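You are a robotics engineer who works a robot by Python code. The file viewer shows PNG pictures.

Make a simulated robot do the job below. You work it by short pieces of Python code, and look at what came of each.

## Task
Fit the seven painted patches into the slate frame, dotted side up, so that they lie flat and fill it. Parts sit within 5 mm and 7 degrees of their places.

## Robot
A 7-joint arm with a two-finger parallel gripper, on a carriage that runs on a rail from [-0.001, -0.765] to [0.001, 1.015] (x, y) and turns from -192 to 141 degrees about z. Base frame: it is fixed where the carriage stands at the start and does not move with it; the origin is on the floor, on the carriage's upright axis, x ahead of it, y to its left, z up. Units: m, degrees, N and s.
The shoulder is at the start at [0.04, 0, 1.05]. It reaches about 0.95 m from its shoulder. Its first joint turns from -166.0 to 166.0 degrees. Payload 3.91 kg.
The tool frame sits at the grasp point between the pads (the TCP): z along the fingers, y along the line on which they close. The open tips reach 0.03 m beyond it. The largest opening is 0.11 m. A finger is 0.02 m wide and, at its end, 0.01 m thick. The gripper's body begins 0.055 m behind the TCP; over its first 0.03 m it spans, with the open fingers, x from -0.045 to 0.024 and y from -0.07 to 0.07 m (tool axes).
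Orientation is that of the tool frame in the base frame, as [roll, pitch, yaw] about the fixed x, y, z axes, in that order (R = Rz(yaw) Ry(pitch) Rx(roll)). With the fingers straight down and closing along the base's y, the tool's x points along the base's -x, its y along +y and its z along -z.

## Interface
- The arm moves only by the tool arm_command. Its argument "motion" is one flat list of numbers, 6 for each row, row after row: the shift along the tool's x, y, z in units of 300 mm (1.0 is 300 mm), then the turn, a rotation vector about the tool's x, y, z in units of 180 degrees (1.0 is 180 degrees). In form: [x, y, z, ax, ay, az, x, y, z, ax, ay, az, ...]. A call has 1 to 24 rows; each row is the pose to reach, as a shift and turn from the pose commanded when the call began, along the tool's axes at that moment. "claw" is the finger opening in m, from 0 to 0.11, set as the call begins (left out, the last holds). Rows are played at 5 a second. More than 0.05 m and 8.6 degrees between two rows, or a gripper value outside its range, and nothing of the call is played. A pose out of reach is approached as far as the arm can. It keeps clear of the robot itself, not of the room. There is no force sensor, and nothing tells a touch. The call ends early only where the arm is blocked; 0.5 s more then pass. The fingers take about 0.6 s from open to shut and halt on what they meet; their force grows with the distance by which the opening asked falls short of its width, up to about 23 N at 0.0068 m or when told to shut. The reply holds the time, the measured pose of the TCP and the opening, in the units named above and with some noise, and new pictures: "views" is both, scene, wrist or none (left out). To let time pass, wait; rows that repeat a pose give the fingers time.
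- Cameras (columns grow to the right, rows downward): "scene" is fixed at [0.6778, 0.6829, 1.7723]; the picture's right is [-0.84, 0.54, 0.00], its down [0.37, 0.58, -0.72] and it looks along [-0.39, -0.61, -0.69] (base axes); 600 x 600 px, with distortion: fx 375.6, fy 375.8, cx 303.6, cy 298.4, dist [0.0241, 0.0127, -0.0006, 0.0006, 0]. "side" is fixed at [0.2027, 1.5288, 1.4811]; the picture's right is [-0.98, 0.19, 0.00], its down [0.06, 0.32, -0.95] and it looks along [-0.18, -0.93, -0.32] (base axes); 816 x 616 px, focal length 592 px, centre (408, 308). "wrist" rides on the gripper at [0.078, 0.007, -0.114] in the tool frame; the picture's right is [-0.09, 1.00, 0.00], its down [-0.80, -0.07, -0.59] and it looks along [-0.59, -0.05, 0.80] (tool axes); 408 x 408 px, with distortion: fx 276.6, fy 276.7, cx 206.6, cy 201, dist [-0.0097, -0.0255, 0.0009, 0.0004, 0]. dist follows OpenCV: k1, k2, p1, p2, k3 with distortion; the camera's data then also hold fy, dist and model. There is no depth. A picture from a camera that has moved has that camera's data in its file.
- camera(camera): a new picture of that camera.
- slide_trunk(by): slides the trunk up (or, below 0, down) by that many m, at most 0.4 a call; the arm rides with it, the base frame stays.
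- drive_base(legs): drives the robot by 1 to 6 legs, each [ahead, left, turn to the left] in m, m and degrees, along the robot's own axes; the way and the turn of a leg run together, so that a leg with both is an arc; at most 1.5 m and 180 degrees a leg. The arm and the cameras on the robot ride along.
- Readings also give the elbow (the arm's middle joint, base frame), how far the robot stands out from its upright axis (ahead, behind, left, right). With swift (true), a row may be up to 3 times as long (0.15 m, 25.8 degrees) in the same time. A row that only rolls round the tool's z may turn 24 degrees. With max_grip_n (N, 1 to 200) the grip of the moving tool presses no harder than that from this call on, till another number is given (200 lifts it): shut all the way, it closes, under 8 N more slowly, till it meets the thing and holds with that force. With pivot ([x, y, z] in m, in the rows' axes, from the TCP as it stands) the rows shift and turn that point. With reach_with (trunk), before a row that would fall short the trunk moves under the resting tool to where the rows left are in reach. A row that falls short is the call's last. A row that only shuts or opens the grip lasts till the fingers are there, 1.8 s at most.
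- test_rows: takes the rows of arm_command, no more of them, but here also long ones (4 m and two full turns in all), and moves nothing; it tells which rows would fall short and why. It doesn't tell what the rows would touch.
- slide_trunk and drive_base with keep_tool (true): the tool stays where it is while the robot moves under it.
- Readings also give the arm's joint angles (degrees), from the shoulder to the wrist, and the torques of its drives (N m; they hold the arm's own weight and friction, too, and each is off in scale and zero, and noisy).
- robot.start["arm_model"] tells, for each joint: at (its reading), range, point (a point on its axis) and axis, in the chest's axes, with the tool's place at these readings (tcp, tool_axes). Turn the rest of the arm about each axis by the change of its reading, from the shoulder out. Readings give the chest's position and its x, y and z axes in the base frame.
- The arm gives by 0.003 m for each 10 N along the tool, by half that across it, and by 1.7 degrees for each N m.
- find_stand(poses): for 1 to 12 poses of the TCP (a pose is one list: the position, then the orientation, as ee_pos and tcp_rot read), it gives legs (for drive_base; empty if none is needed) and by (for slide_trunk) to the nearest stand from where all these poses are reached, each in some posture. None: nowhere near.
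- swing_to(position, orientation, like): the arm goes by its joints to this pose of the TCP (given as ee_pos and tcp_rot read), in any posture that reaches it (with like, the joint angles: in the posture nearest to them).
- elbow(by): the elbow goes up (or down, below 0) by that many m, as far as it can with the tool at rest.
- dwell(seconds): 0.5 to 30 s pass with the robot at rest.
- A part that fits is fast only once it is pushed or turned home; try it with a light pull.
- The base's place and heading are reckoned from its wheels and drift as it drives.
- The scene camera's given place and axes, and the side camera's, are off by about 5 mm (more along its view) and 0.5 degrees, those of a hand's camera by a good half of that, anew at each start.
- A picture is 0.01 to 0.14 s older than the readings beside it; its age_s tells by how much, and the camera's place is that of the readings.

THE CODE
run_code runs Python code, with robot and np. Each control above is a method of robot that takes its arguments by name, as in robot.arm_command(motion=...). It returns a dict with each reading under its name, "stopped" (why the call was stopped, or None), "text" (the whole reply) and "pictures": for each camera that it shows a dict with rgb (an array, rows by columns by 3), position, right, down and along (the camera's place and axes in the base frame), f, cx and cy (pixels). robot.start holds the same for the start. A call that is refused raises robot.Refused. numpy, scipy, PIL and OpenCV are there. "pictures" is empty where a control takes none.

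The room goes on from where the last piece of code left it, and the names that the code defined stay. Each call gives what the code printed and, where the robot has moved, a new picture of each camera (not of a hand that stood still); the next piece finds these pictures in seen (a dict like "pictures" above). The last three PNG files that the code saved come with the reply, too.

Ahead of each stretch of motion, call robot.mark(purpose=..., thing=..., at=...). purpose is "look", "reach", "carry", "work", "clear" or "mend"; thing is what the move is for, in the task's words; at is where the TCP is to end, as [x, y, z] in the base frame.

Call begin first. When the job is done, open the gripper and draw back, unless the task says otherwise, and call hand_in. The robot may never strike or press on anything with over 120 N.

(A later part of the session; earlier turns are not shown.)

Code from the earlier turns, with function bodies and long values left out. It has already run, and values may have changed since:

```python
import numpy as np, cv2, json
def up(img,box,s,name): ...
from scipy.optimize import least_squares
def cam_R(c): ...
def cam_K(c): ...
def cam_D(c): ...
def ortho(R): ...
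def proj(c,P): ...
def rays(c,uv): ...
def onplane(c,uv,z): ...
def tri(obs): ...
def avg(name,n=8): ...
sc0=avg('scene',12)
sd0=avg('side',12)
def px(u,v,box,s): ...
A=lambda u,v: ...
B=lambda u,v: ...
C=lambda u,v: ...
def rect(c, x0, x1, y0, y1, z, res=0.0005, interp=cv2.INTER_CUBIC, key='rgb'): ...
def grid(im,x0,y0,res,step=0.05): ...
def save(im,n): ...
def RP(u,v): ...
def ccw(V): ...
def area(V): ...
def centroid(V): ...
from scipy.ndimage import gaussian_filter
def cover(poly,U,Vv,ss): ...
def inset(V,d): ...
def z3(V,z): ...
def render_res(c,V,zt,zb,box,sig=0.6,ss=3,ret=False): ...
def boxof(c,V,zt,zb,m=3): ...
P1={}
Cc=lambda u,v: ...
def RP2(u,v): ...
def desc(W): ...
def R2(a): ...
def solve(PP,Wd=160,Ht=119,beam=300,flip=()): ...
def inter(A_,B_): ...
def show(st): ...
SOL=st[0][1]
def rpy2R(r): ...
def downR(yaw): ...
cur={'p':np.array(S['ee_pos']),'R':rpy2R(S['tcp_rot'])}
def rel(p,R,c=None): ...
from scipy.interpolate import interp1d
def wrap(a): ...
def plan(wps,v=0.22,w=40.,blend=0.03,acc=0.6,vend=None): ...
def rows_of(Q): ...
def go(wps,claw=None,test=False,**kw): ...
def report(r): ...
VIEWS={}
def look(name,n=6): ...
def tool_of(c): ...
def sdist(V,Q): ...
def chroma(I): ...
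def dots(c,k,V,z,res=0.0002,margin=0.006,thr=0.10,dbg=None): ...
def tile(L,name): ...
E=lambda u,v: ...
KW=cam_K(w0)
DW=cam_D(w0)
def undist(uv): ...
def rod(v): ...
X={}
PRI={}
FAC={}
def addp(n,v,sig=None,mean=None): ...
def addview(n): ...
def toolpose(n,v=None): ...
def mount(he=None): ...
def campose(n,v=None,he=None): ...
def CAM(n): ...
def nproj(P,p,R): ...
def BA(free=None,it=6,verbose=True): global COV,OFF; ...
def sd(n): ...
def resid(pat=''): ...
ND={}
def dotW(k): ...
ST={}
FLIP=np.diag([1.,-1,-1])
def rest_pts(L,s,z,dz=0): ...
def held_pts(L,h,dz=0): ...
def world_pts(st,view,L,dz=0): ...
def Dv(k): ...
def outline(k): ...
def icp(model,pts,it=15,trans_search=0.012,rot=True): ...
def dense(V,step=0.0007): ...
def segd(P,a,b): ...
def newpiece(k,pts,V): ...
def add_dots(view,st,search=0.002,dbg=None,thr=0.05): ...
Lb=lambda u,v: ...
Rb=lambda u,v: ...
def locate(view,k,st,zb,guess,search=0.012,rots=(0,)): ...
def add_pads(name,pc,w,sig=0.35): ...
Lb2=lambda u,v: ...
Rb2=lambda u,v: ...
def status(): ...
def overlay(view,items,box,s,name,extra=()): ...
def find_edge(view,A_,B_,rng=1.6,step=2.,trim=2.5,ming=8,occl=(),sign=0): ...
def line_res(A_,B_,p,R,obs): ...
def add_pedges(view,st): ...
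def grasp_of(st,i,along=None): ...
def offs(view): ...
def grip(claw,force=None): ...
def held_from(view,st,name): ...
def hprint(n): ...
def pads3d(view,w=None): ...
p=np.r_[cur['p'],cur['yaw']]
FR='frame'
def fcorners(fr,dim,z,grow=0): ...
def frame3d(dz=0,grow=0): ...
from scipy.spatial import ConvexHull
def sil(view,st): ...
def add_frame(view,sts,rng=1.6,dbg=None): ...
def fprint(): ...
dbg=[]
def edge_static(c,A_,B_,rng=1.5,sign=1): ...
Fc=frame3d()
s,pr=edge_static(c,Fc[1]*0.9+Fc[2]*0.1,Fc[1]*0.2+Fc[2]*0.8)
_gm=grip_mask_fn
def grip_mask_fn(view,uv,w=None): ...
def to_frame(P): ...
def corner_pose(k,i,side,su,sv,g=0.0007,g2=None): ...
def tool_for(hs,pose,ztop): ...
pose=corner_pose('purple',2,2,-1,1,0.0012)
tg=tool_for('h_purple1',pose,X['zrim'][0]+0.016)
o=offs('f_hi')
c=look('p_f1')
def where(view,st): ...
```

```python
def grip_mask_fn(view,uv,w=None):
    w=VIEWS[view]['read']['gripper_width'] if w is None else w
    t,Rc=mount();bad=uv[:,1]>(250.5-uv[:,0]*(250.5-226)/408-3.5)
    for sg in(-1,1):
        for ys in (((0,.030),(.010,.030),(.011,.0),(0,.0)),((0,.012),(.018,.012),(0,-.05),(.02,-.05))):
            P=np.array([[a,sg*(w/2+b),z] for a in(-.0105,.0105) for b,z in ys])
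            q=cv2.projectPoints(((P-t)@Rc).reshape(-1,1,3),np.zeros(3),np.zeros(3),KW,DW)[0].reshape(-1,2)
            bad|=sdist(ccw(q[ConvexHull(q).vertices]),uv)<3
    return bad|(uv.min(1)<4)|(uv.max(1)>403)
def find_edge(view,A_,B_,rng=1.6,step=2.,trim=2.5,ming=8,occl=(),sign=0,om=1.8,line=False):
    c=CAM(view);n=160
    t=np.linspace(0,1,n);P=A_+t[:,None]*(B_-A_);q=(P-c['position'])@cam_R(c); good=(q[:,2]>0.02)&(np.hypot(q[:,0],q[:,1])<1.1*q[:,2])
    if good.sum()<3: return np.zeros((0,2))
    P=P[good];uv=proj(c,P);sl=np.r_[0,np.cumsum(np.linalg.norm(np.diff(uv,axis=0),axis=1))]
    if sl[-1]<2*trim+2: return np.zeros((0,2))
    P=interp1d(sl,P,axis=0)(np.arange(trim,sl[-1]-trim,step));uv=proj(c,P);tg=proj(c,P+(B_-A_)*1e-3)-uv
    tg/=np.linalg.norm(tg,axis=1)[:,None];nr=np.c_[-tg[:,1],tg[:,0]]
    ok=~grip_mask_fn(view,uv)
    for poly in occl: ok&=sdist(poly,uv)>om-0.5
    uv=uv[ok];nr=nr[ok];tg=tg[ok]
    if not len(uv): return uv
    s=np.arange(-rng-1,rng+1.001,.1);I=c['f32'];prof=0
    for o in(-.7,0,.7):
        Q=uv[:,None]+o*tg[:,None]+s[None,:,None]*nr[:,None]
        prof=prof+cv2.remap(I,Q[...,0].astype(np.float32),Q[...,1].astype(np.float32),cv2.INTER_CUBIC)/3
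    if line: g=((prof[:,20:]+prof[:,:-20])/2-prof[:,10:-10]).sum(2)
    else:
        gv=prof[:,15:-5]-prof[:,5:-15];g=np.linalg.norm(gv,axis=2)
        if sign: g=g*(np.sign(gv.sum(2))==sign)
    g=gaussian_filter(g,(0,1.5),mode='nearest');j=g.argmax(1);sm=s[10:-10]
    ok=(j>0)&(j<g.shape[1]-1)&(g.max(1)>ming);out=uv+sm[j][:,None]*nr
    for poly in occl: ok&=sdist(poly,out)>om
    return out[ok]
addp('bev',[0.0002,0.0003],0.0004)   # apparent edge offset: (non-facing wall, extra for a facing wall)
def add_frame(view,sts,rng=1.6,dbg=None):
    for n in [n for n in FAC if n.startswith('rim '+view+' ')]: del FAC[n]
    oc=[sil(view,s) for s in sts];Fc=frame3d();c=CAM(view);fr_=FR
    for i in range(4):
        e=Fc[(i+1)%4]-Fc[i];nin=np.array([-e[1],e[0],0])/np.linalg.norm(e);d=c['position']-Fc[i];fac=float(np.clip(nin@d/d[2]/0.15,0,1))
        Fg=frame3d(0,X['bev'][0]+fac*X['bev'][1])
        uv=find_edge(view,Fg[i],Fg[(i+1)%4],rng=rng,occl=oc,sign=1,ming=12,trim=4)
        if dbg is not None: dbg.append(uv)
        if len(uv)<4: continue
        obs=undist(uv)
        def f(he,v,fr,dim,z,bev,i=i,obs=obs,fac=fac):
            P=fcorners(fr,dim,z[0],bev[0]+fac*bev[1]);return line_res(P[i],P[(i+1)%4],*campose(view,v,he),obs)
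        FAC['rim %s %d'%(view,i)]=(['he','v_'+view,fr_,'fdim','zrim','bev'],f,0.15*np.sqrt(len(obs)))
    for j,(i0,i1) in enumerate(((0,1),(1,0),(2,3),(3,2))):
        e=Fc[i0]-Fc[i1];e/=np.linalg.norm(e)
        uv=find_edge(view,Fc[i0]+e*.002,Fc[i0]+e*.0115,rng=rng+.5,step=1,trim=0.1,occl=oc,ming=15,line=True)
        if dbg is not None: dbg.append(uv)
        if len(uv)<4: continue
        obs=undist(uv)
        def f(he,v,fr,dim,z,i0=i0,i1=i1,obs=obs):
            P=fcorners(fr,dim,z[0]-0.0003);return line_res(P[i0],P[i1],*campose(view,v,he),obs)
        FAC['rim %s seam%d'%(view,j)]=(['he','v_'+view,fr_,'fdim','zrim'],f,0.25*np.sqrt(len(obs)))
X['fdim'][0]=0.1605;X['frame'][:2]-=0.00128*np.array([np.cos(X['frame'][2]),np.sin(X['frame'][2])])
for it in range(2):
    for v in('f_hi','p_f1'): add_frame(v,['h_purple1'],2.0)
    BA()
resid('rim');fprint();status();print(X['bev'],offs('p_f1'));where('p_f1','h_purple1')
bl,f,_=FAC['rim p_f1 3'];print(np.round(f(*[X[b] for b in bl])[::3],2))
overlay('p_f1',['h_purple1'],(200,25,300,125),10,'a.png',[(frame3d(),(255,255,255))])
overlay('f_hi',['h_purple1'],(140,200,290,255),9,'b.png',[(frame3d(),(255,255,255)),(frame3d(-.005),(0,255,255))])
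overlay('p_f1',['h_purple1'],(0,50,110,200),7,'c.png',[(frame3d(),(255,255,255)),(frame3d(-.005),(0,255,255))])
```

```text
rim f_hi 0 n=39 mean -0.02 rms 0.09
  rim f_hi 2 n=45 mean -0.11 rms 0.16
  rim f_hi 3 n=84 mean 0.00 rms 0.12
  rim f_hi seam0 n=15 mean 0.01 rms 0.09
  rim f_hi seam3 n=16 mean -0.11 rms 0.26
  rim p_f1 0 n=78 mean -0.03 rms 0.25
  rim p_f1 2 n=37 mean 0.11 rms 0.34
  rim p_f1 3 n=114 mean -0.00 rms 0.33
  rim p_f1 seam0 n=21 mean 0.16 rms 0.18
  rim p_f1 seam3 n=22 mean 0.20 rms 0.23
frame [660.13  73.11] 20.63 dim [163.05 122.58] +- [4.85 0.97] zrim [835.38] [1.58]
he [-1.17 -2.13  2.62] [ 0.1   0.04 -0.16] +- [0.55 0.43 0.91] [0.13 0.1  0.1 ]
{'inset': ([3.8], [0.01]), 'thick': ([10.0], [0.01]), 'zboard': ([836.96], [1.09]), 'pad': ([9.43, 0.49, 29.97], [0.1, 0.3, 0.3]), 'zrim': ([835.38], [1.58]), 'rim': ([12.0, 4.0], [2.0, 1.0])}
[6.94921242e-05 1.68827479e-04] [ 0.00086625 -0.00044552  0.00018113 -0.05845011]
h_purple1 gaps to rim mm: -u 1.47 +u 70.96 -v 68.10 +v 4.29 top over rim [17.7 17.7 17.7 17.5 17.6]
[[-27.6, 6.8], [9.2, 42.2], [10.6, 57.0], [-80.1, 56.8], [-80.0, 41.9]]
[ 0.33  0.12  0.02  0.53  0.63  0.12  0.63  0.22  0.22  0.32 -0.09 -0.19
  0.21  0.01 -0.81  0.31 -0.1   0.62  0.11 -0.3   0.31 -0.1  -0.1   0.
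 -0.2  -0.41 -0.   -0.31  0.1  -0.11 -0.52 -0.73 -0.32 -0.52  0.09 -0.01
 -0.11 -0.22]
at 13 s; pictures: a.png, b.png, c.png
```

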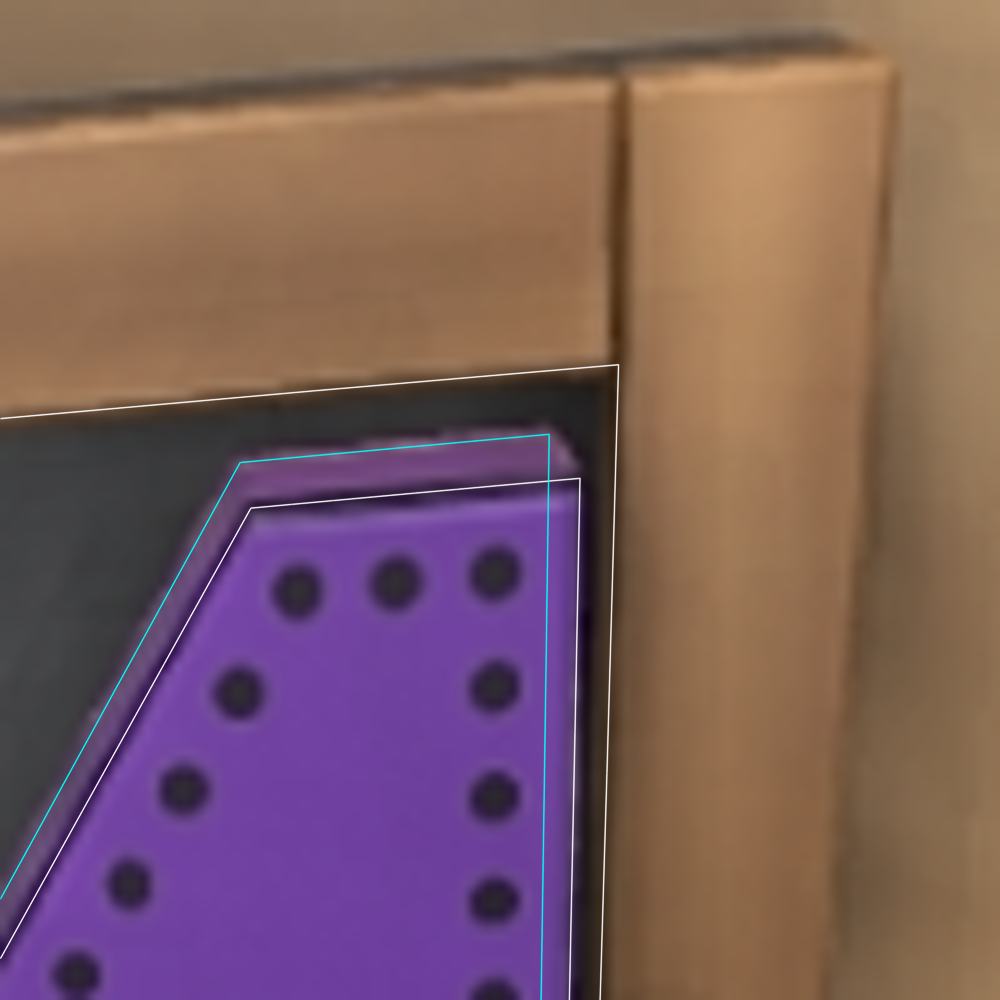

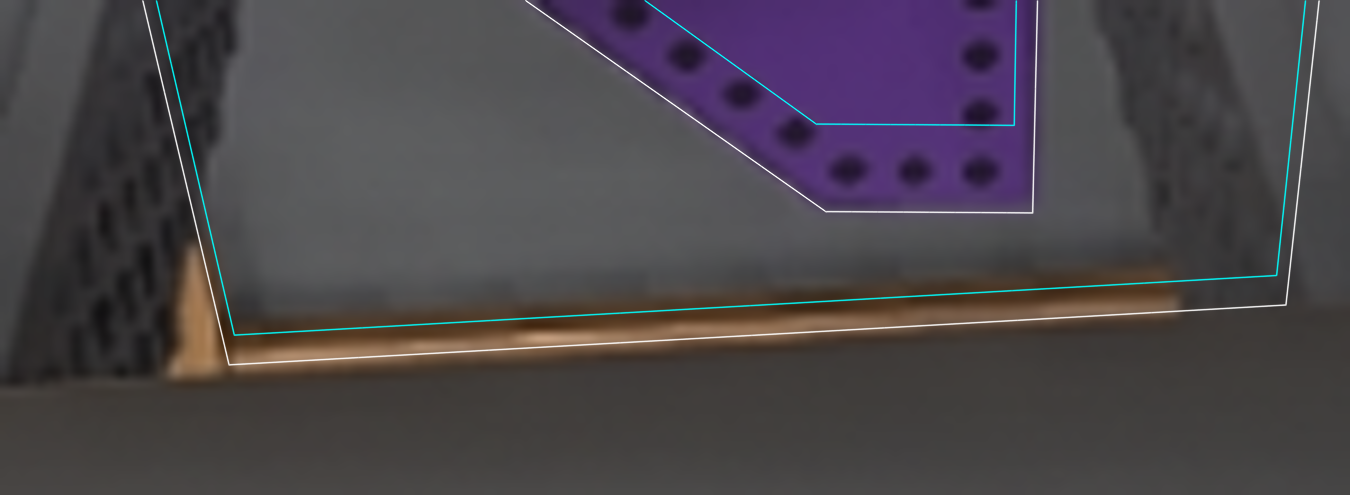

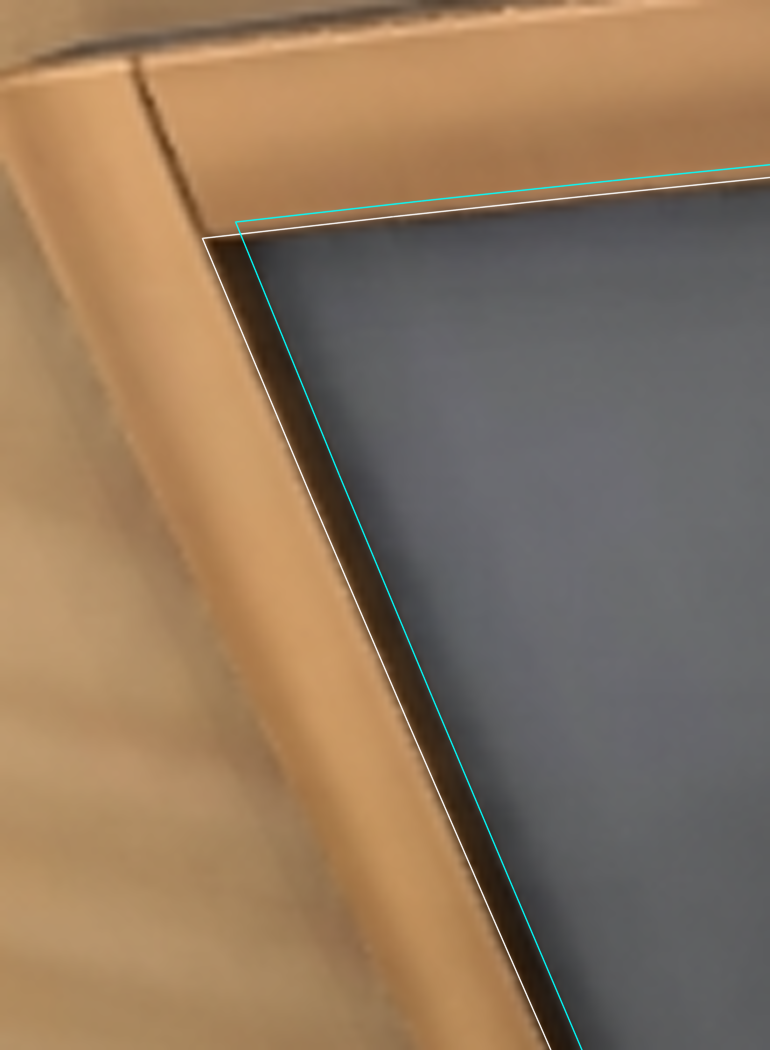

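```python
addp('inset',[0.004],1e-5);addp('bev',[0.0004,0.0001],0.0002)
gm_=grip_mask_fn
def far_edge():
    global grip_mask_fn
    grip_mask_fn=lambda v,uv,w=None:(uv[:,0]<170)|(uv[:,0]>266)
    Fg=fcorners(X['frame'],X['fdim']-[0.0055,0],X['zrim'][0]);uv=find_edge('f_hi',Fg[1],Fg[2],rng=1.5,sign=1,ming=12);grip_mask_fn=gm_
    obs=undist(uv)
    def f(he,v,fr,dim,z,bev):
        P=fcorners(fr,dim,z[0],bev[0]+bev[1]);return line_res(P[1],P[2],*campose('f_hi',v,he),obs)
    FAC['farrim f_hi 1']=(['he','v_f_hi','frame','fdim','zrim','bev'],f,0.3*np.sqrt(len(obs)))
far_edge();BA();resid('farrim');fprint();where('p_f1','h_purple1')
pose=corner_pose('purple',2,2,-1,1,0.0009,0.0012)
depth=0.03-X['h_purple1'][2]
tg=tool_for('h_purple1',pose,X['zrim'][0]+depth+0.0012);o=offs('p_f1');print(tg,o,tg-o-np.r_[cur['p'],cur['yaw']])
r=go([tg-o+[0,0,0.0065,0],tg-o],v=0.025,blend=0.003)
c=look('p_f2');addview('p_f2')
addp('h_purple2',X['h_purple1'],[.005,.005,.003,.05,.05,.1]);ST['h_purple2']=('purple','held',None);print(add_dots('p_f2','h_purple2'))
for it in range(2): add_frame('p_f2',['h_purple2'],2.0);BA()
resid('p_f2');fprint();hprint('h_purple1');hprint('h_purple2');print(offs('p_f2'));where('p_f2','h_purple2')
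overlay('p_f2',['h_purple2'],(150,40,310,240),6,'a.png',[(frame3d(),(255,255,255))])
up(c['rgb'],(150,40,310,240),6,'b.png')
```

```text
farrim f_hi 1 n=48 mean -0.01 rms 0.19
frame [659.19  72.74] 20.63 dim [160.55 122.69] +- [1.28 0.94] zrim [835.19] [1.55]
h_purple1 gaps to rim mm: -u 1.03 +u 68.48 -v 67.93 +v 4.11 top over rim [17.9 17.9 17.9 17.7 17.7]
[[-26.6, 6.6], [10.4, 42.2], [11.8, 57.2], [-79.2, 57.1], [-79.2, 41.8]]
[6.17922223e-01 9.45058929e-02 8.66393731e-01 2.00676723e+02] [ 0.00086666 -0.00042091  0.00016026 -0.0579836 ] [-0.00122683  0.00269107 -0.01105258 -0.10935677]
t 14.8 pos [0.6174, 0.0934, 0.8668] err mm [ 0.3 -1.5  0.6] rot err [-0.09 -0.04  0.07] w 0.0496 q [-11.3, 45.4, -2.9, 87.8, 2.8, 46.9, -13.5] tq [0.21, -22.98, -0.69, -6.32, 0.09, 0.09, -0.1] chest [0.0001, 0.0005, 1.0496]
(np.int64(40), 40)
  dots p_f2 h_purple2 n=80 mean 0.00 rms 0.05
  rim p_f2 0 n=83 mean -0.04 rms 0.26
  rim p_f2 2 n=4 mean -0.45 rms 0.65
  rim p_f2 3 n=113 mean 0.02 rms 0.33
  rim p_f2 seam0 n=16 mean 0.12 rms 0.13
  rim p_f2 seam3 n=23 mean -0.23 rms 0.25
frame [659.07  72.63] 20.61 dim [160.75 122.95] +- [1.12 0.81] zrim [834.96] [1.33]
h_purple1 mm [ 1.88  6.93 24.41] deg [ 5.0000e-02 -1.6000e-01 -1.7839e+02] +- [1.27 1.2  0.92] [0.17 0.14 1.54]
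h_purple2 mm [ 1.89  6.92 24.36] deg [ 5.0000e-02 -8.0000e-02 -1.7838e+02] +- [1.27 1.2  0.93] [0.21 0.17 1.54]
[ 0.00072476 -0.0003494   0.00039003  0.09991698]
h_purple2 gaps to rim mm: -u 0.97 +u 68.73 -v 71.15 +v 1.08 top over rim [7.4 7.4 7.3 7.1 7.2]
[[-26.7, 9.7], [10.3, 45.3], [11.6, 60.4], [-79.4, 60.1], [-79.3, 44.8]]
at 15 s; pictures: scene, wrist, side, a.png, b.png
```

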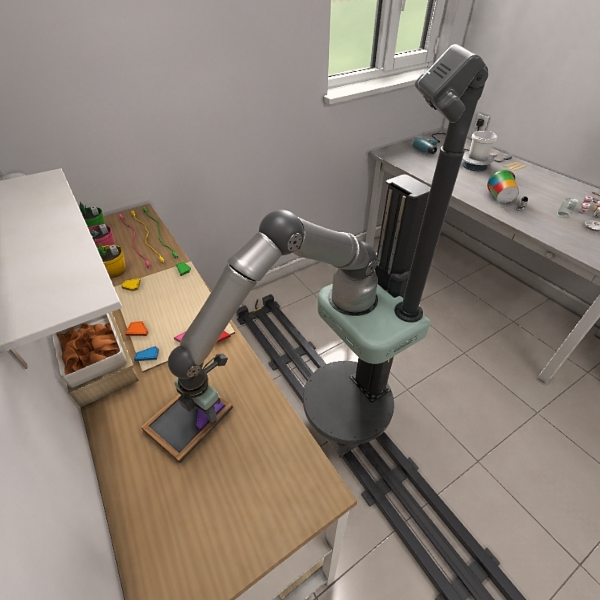

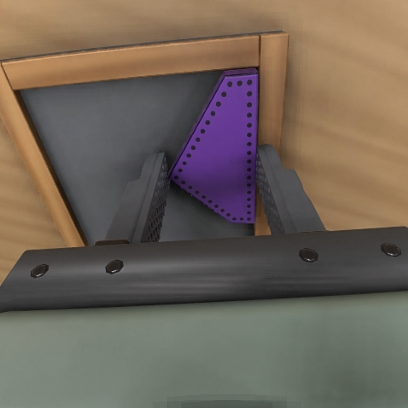

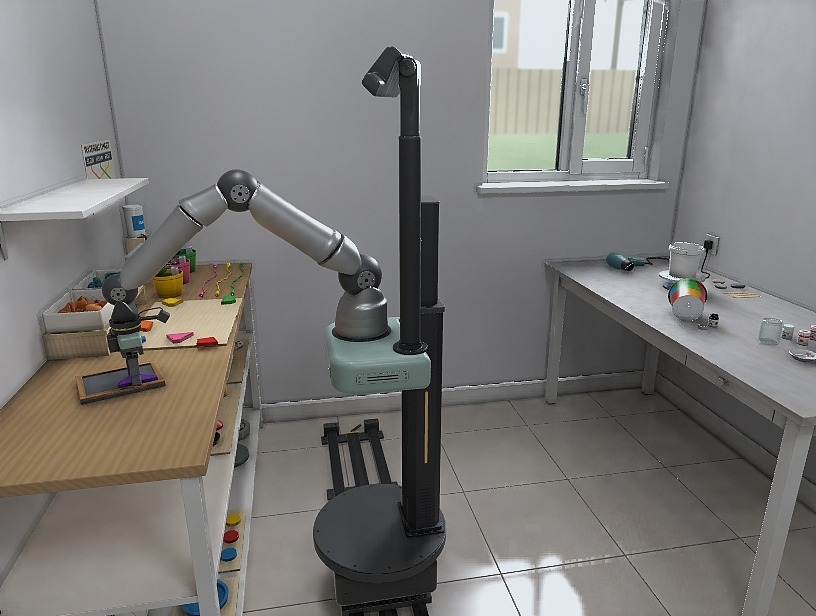

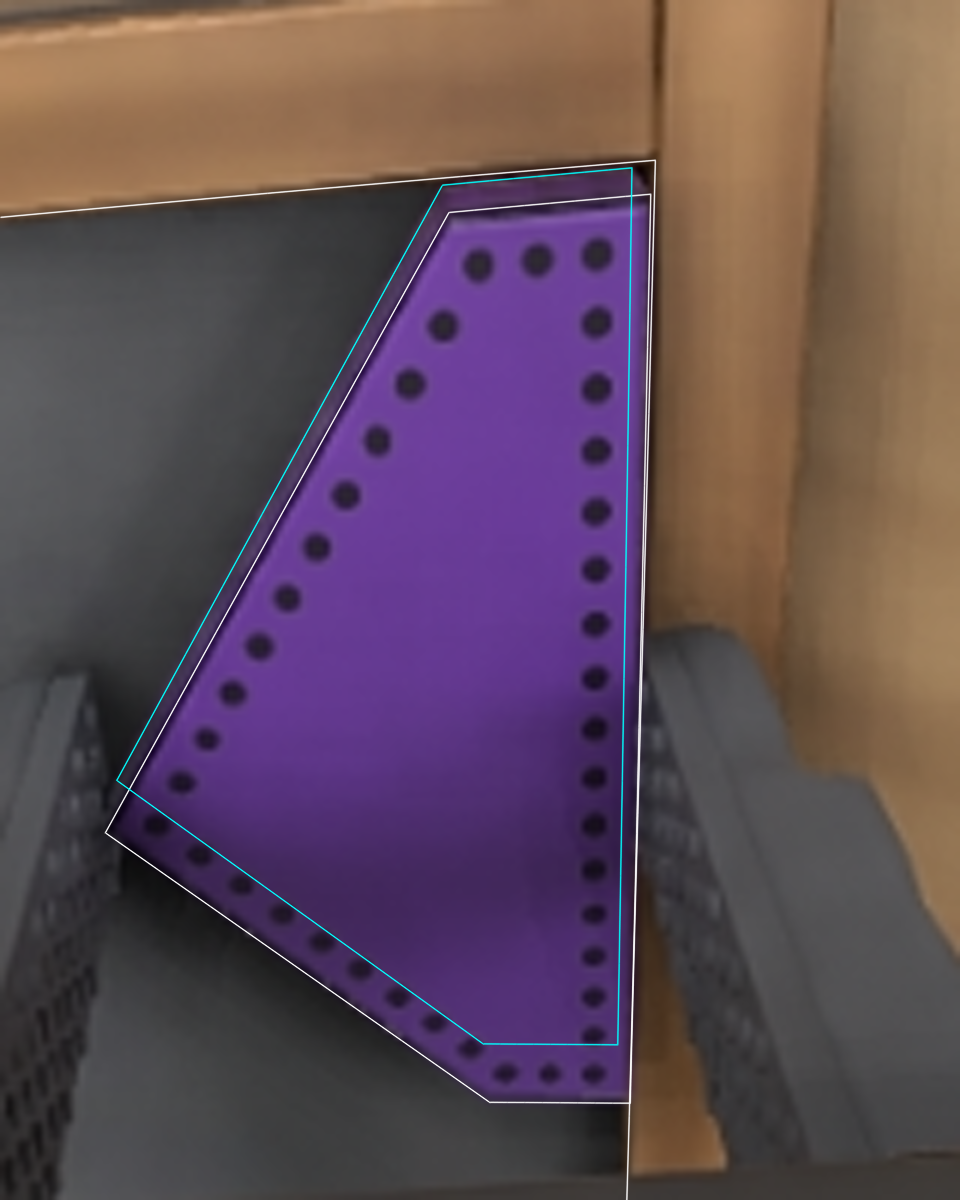

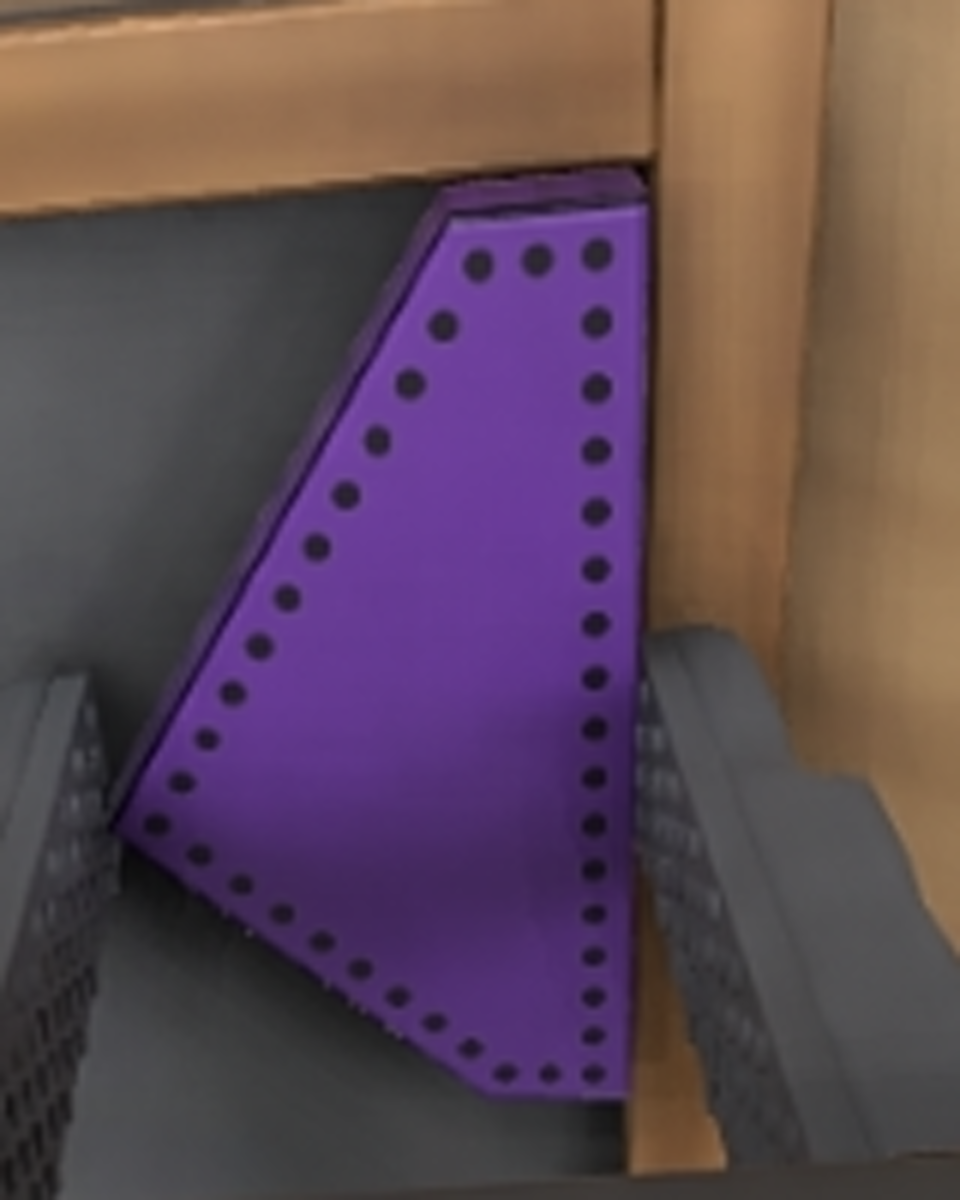

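```python
def fvec(du,dv,dz=0,dyaw=0): return np.r_[R2(X[FR][2])@[du,dv],dz,dyaw]
def here(): return np.r_[cur['p'],cur['yaw']]
r=go([here()+fvec(-0.0007,0.0007,-0.001,-0.1)],v=0.02)
c=look('p_f3');addview('p_f3')
addp('h_purple3',X['h_purple2'],[.005,.005,.003,.05,.05,.1]);ST['h_purple3']=('purple','held',None);print(add_dots('p_f3','h_purple3'))
for it in range(2): add_frame('p_f3',['h_purple3'],2.0);BA()
fprint();hprint('h_purple2');hprint('h_purple3');print(offs('p_f3'));Q=where('p_f3','h_purple3')
robot.mark(purpose='clear',thing='purple patch',at=[float(x) for x in cur['p']+[0,0,0.06]])
r=grip(0.062)
c=look('p_f4');addview('p_f4')
addp('h_purple4',X['h_purple3'],[.005,.005,.005,.05,.05,.1]);ST['h_purple4']=('purple','held',None);print(add_dots('p_f4','h_purple4',0.003))
for it in range(2): add_frame('p_f4',['h_purple4'],2.0);BA()
fprint();hprint('h_purple3');hprint('h_purple4');print(offs('p_f4'));Q=where('p_f4','h_purple4')
up(c['rgb'],(130,40,330,240),5,'b.png')
```

```text
t 15.9 pos [0.617, 0.093, 0.8667] err mm [ 0.8 -2.3  1.5] rot err [ 0.13 -0.06  0.17] w 0.0496 q [-11.1, 45.3, -2.8, 88.0, 2.9, 46.6, -13.6] tq [-0.72, -20.32, -0.22, -5.62, 0.17, 0.24, -0.04] chest [-0.0, 0.0004, 1.0496]
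(np.int64(40), 40)
frame [658.74  72.59] 20.65 dim [160.58 122.92] +- [1.06 0.76] zrim [835.13] [1.25]
h_purple2 mm [ 1.88  6.91 24.39] deg [ 6.0000e-02 -7.0000e-02 -1.7838e+02] +- [1.22 1.17 0.89] [0.21 0.17 1.48]
h_purple3 mm [ 1.87  6.9  24.4 ] deg [ 7.0000e-02 -8.0000e-02 -1.7838e+02] +- [1.22 1.17 0.89] [0.21 0.17 1.48]
[ 0.00103209 -0.0012572   0.00133017  0.12372549]
h_purple3 gaps to rim mm: -u 0.61 +u 68.92 -v 70.86 +v 1.39 top over rim [7.1 7.2 7.2 6.9 6.9]
[[-27.1, 9.4], [10.0, 45.0], [11.4, 60.1], [-79.7, 59.9], [-79.6, 44.6]]
t 16.5 pos [0.6172, 0.0941, 0.8665] err mm [ 1.  -1.2  1.3] rot err [ 0.26 -0.12  0.17] w 0.061 q [-11.1, 45.3, -2.7, 88.1, 3.0, 46.6, -13.6] tq [-1.36, -20.31, 0.06, -5.43, 0.26, 0.09, -0.02] chest [-0.0, 0.0003, 1.0496]
stopped None
(np.int64(40), 40)
frame [658.63  72.7 ] 20.67 dim [160.56 122.9 ] +- [1.02 0.74] zrim [835.2] [1.21]
h_purple3 mm [ 1.91  6.93 24.31] deg [ 6.0000e-02 -7.0000e-02 -1.7837e+02] +- [1.19 1.14 0.87] [0.21 0.17 1.44]
h_purple4 mm [ 1.81  6.35 26.65] deg [ 2.4000e-01  1.3000e-01 -1.7839e+02] +- [1.19 1.14 0.88] [0.21 0.17 1.44]
[ 0.00088409 -0.00094461  0.00119318  0.11899411]
h_purple4 gaps to rim mm: -u 0.75 +u 68.76 -v 70.52 +v 1.74 top over rim [4.7 4.6 4.6 4.5 4.5]
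[[-27.0, 9.1], [10.1, 44.6], [11.5, 59.7], [-79.5, 59.6], [-79.5, 44.3]]
at 17 s; pictures: scene, wrist, side, b.png
```

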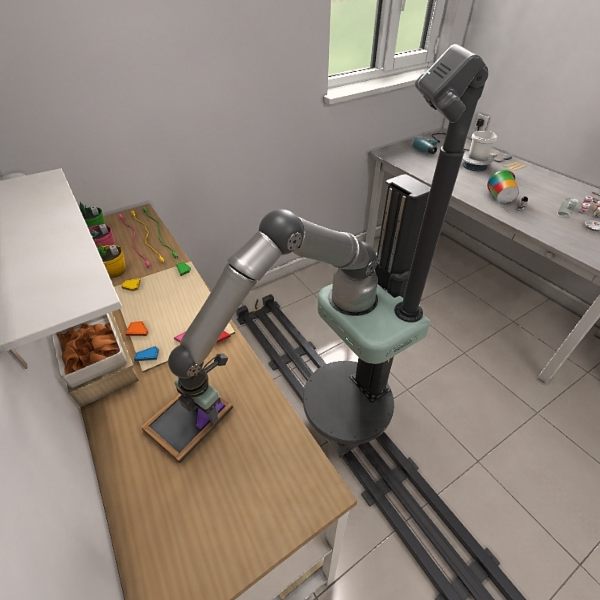

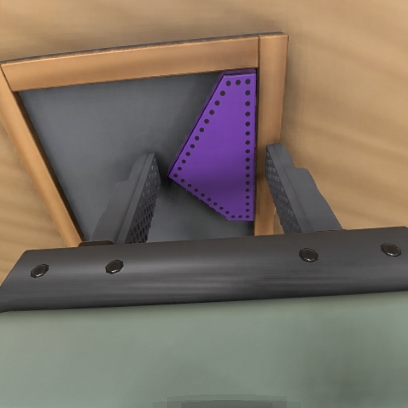

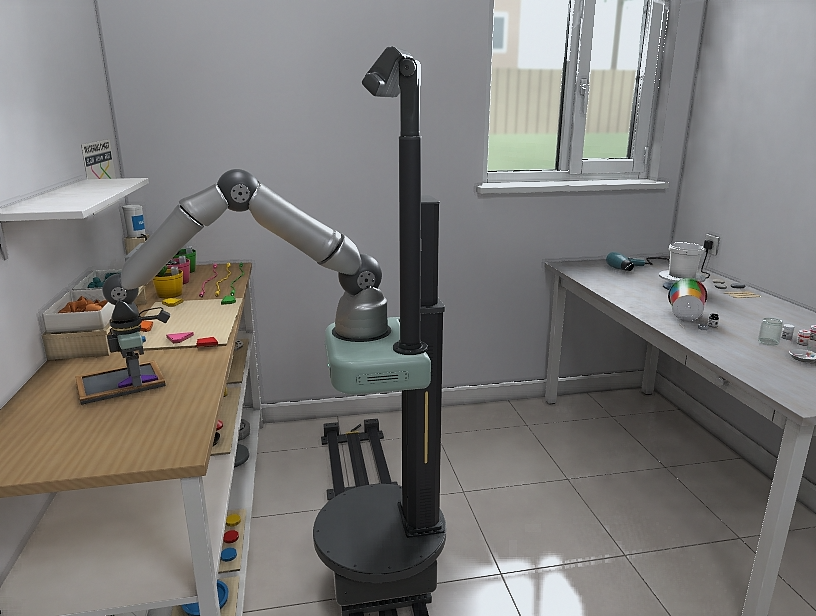

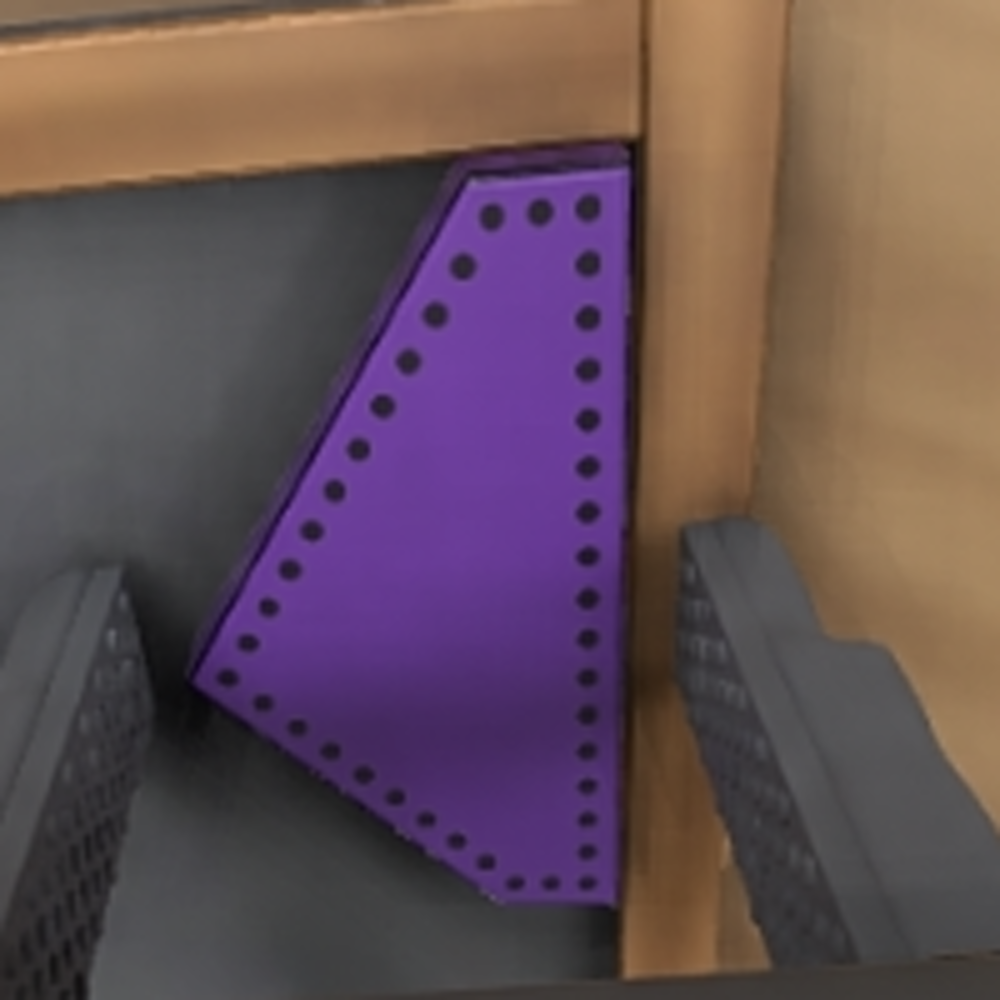

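```python
def rest_from(view,hs,name,zb):
    k=ST[hs][0];p,R=toolpose(view);h=X[hs];c0=R@h[:3]+p;ax=R@(rod([h[3],h[4],0])@FLIP@rod([0,0,h[5]]))[:,0]
    if zb not in X: addp(zb,[c0[2]],0.005)
    addp(name,[c0[0],c0[1],np.arctan2(ax[1],ax[0])],[.01,.01,.1]);ST[name]=(k,'rest',zb)
def drop_state(hs):
    for n in [n for n in FAC if n.endswith(' '+hs)]: del FAC[n]
    del X[hs],PRI[hs],ST[hs]
rest_from('p_f4','h_purple4','f_purple','zslate');drop_state('h_purple4');print(add_dots('p_f4','f_purple'))
# finger tip touched the rim in p_f3 / p_f4
def touch(view):
    def f(v,z,pad): 
        p,R=toolpose(view,v);return np.array([(p+R@[0,0.028,pad[2]])[2]-z[0]])*1000
    FAC['touch '+view]=(['v_'+view,'zrim','pad'],f,0.4)
touch('p_f4');BA();resid('touch');status();fprint();where('p_f4','f_purple')
def layout(shapes,dim,fixed={},verbose=True):
    """uniform-gap layout; shapes in mm. returns poses (frame coords, mm) and gaps"""
    names=list(shapes);L,W=dim;p0=[]
    for k in names:
        T=dict((a,b) for a,b,_ in SOL)[k];T=-(T-[80,59.5])*[L/160,W/119];V=shapes[k]
        a=V-V.mean(0);b=T-T.mean(0);Hh=a.T@b;th=np.arctan2(Hh[0,1]-Hh[1,0],Hh[0,0]+Hh[1,1]);p0+=[*(T.mean(0)-R2(th)@V.mean(0)),th]
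    def polys(p): return {k:shapes[k]@R2(p[3*i+2]).T+p[3*i:3*i+2] for i,k in enumerate(names)}
    Pp=polys(np.array(p0));pairs=[];walls=[]
    for k in names:
        V=Pp[k];n=len(V)
        for i in range(n):
            m=(V[i]+V[(i+1)%n])/2;d=[m[1]+W/2,L/2-m[0],W/2-m[1],m[0]+L/2]
            if min(d)<4.5 and abs(np.cos(np.arctan2(*(V[(i+1)%n]-V[i])[::-1])-np.argmin(d)*np.pi/2))>.95: walls.append((k,i,int(np.argmin(d))));continue
            b=min(((np.linalg.norm((Pp[q][j]+Pp[q][(j+1)%len(Pp[q])])/2-m),q,j) for q in names if q!=k for j in range(len(Pp[q]))))
            if k<b[1]: pairs.append((k,i,b[1],b[2]))
    def gaps(Pp):
        gw=[];gp=[]
        for k,i,s in walls:
            V=Pp[k];E=V[[i,(i+1)%len(V)]];gw.append([E[:,1]+W/2,L/2-E[:,0],W/2-E[:,1],E[:,0]+L/2][s])
        for k,i,q,j in pairs:
            V=Pp[k];U=Pp[q];a,b=U[j],U[(j+1)%len(U)];e=(b-a)/np.linalg.norm(b-a);gp.append((V[[i,(i+1)%len(V)]]-a)@[e[1],-e[0]])
        return np.array(gw),np.array(gp)
    def f(p):
        gw,gp=gaps(polys(p));return np.r_[(gw-p[-2]).ravel(),(gp-p[-1]).ravel(),0.3*(p[-2]-p[-1]*.75)]
    s=least_squares(f,np.r_[p0,1,1]);gw,gp=gaps(polys(s.x))
    if verbose:
        print('wall gap %.2f, patch gap %.2f, rms %.2f'%(s.x[-2],s.x[-1],np.sqrt(np.mean(s.fun**2))))
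        print([(w[0],w[2],np.round(g,1).tolist()) for w,g in zip(walls,gw)]);print([(w[0],w[2],np.round(g,1).tolist()) for w,g in zip(pairs,gp)])
    return {k:s.x[3*i:3*i+3] for i,k in enumerate(names)},walls,pairs
def shapes(): return {k:(outline(k) if k in ND else P1[k]-centroid(P1[k]))*1000 for k in P1}
LAY,WALLS,PAIRS=layout(shapes(),X['fdim']*1000);print(LAY,WALLS,PAIRS)
for k in ND: print(k,desc(outline(k)))
```

```text
(np.int64(40), 40)
  touch p_f4 n=1 mean 0.15 rms 0.15
he [-1.05 -2.45  1.87] [ 0.    0.13 -0.21] +- [0.42 0.39 0.7 ] [0.11 0.08 0.1 ]
{'inset': ([4.0], [0.01]), 'thick': ([10.0], [0.01]), 'zboard': ([837.31], [0.9]), 'pad': ([9.45, 0.7, 30.01], [0.1, 0.23, 0.29]), 'zrim': ([836.37], [0.54]), 'rim': ([12.0, 4.0], [2.0, 1.0]), 'zslate': ([840.27], [0.79])}
frame [657.88  72.57] 20.67 dim [159.9  122.38] +- [0.84 0.56] zrim [836.37] [0.54]
f_purple gaps to rim mm: -u 0.88 +u 67.94 -v 70.08 +v 1.63 top over rim [3.9 3.9 3.9 3.9 3.9]
[[-26.5, 8.9], [10.6, 44.5], [12.0, 59.6], [-79.1, 59.4], [-79.0, 44.1]]
wall gap 0.33, patch gap 2.56, rms 0.78
[('green', 1, [-1.2, -0.5]), ('green', 0, [0.2, 0.4]), ('purple', 2, [0.3, 0.4]), ('purple', 3, [0.1, 0.1]), ('orange', 1, [1.3, 0.0]), ('orange', 2, [0.7, 1.6]), ('blue', 3, [-0.2, -0.9]), ('blue', 0, [0.4, 0.2]), ('pink', 3, [0.3, 0.8]), ('red', 0, [1.5, 1.1])]
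[('green', 'orange', [2.8, 2.2]), ('green', 'yellow', [1.9, 2.1]), ('green', 'red', [2.1, 1.5]), ('purple', 'yellow', [2.7, 3.3]), ('orange', 'purple', [1.2, 2.7]), ('orange', 'yellow', [4.5, 3.1]), ('blue', 'red', [0.9, 2.3]), ('blue', 'yellow', [2.2, 3.0]), ('blue', 'pink', [2.5, 2.4]), ('pink', 'yellow', [3.7, 2.3]), ('pink', 'purple', [2.2, 2.4]), ('red', 'yellow', [3.6, 4.1])]
{'green': array([ 60.94233609, -26.42110023,   0.11737188]), 'purple': array([-3.32396112e+01,  4.25380950e+01,  2.95981099e-02]), 'yellow': array([ 5.79279805,  3.84459895, -2.04135977]), 'orange': array([49.52721243, 36.19720684,  0.59813196]), 'blue': array([-44.47885292, -42.06309941,  -2.67551951]), 'pink': array([-58.53532693,   1.7871597 ,  -1.67191864]), 'red': array([ 15.3705904 , -42.23641184,   3.10906156])} [('green', 0, 1), ('green', 4, 0), ('purple', 2, 2), ('purple', 3, 3), ('orange', 0, 1), ('orange', 1, 2), ('blue', 0, 3), ('blue', 1, 0), ('pink', 3, 3), ('red', 1, 0)] [('green', 1, 'orange', 4), ('green', 2, 'yellow', 3), ('green', 3, 'red', 2), ('purple', 0, 'yellow', 5), ('orange', 2, 'purple', 1), ('orange', 3, 'yellow', 4), ('blue', 2, 'red', 0), ('blue', 3, 'yellow', 1), ('blue', 4, 'pink', 0), ('pink', 1, 'yellow', 0), ('pink', 2, 'purple', 4), ('red', 3, 'yellow', 2)]
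purple area 2961 L [51.4 15.2 91.1 15.3 63.3] ang [102.3 139.1  84.7  89.9 124.1]
green area 2605 L [70.  37.5 19.5 48.5 30.6] ang [ 89.8  78.6 132.2 129.7 109.7]
at 17 s; pictures: none, as the robot has not moved
```

```python
up(sc0['rgb'],(85,300,150,385),12,'a.png')
up(sd0['rgb'],(85,262,160,365),10,'b.png')
print(onplane(sc0,[Cc(480,808),Cc(432,660)],0.949))
S7=lambda u,v:px(u,v,(30,230),7)
print(onplane(sd0,[S7(495,565),S7(638,405),S7(648,400),S7(762,272)],0.949))
for k,i in(('orange',1),('blue',1)):
    O=P1[k];a,b=O[i],O[(i+1)%len(O)];e=(b-a)/np.linalg.norm(b-a);nin=np.array([-e[1],e[0]]);d=(O-a)@nin;j=d.argmax();s=(O[j]-a)@e
    g=a+e*s+nin*d[j]/2
    print(k,g,np.degrees(np.arctan2(e[1],e[0])),'w',d[j],'s',s,'centroid',(centroid(O)-a)@e,'rail max x',g[0]+.024*abs(e[0])+.07*abs(nin[0]),'box max x',g[0]+.045*abs(e[0])+.025*abs(nin[0]))
```

```text
[[ 0.75200938 -0.13808309  0.949     ]
 [ 0.74789277 -0.30293626  0.949     ]]
[[ 0.74816527 -0.14727538  0.949     ]
 [ 0.75045672 -0.36984081  0.949     ]
 [ 0.74811426 -0.37724491  0.949     ]
 [ 0.75035207 -0.60225029  0.949     ]]
orange [ 0.68349863 -0.31851702] 146.53502595800214 w 0.05635611079559959 s 0.03731126291029386 centroid 0.030717957362011092 rail max x 0.7421198794825858 box max x 0.7348243440010622
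blue [ 0.67388807 -0.19070365] 153.07943564539707 w 0.047107411743431006 s 0.055486662756052844 centroid 0.03631614069232898 rail max x 0.7269801430944938 box max x 0.725330515692456
at 17 s; pictures: a.png, b.png
```

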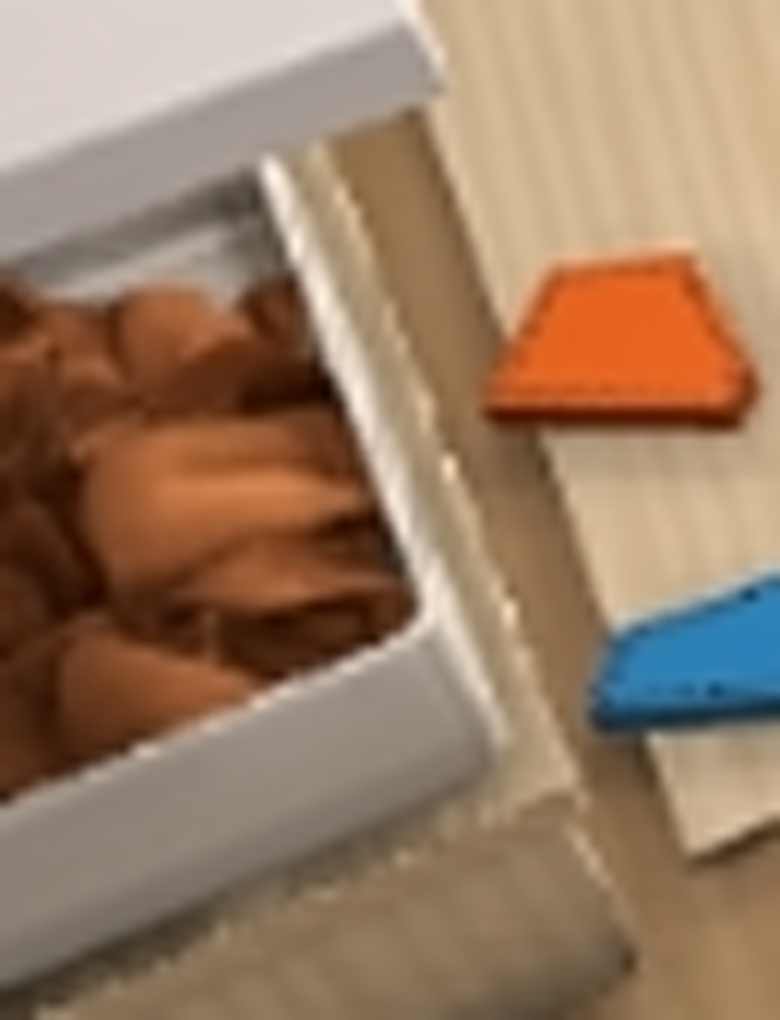

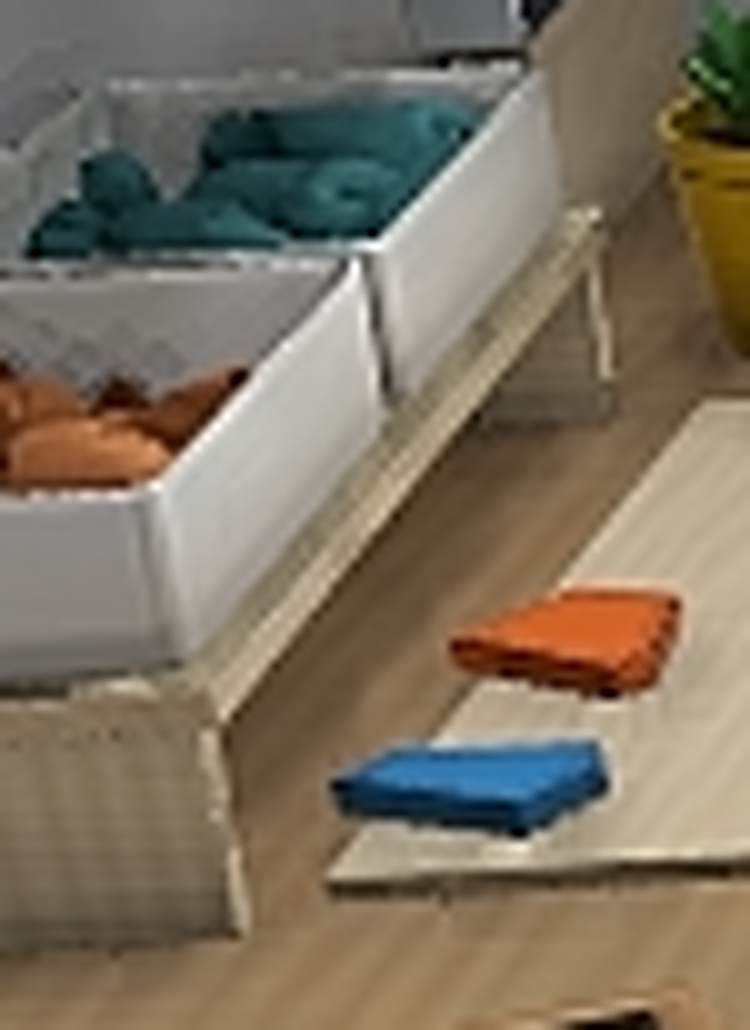

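```python
t,Rc=mount();d=np.c_[undist([[25,250],[2,275]]),np.ones(2)]@Rc.T;print(t+d*((0.024-t[0])/d[:,0])[:,None])
robot.mark(purpose='reach',thing='orange patch',at=[0.678,-0.316,0.863])
r=go([here()+[0,0,0.07,0],(0.635,-0.22,0.94,155),(0.662,-0.305,0.905,146.5)],blend=0.04)
c=look('o_hi');addview('o_hi')
D=[];pts,_=dots(CAM('o_hi'),'orange',P1['orange'],X['zboard'][0],thr=0.05,margin=0.012,dbg=D);tile(D,'a.png');print(len(pts))
up(c['rgb'],(0,0,408,260),3,'b.png')
sc2=avg('scene',8);save(grid(rect(sc2,0.53,0.79,-0.04,0.20,0.841,0.00025),0.53,-0.04,0.00025),'c.png')
```

```text
[[ 0.024      -0.05283497 -0.05643063]
 [ 0.024      -0.05451287 -0.06534369]]
t 19.7 pos [0.6638, -0.3028, 0.9067] err mm [1.8 2.2 1.7] rot err [ 0.  -0.  -0.1] w 0.0617 q [19.0, 60.0, -16.1, 53.1, 14.9, 68.6, 0.8] tq [-0.31, -27.67, -2.28, -8.17, -0.01, -0.14, -0.11] chest [0.0001, 0.0005, 1.05]
39
at 20 s; pictures: scene, wrist, side, a.png, b.png, c.png
```

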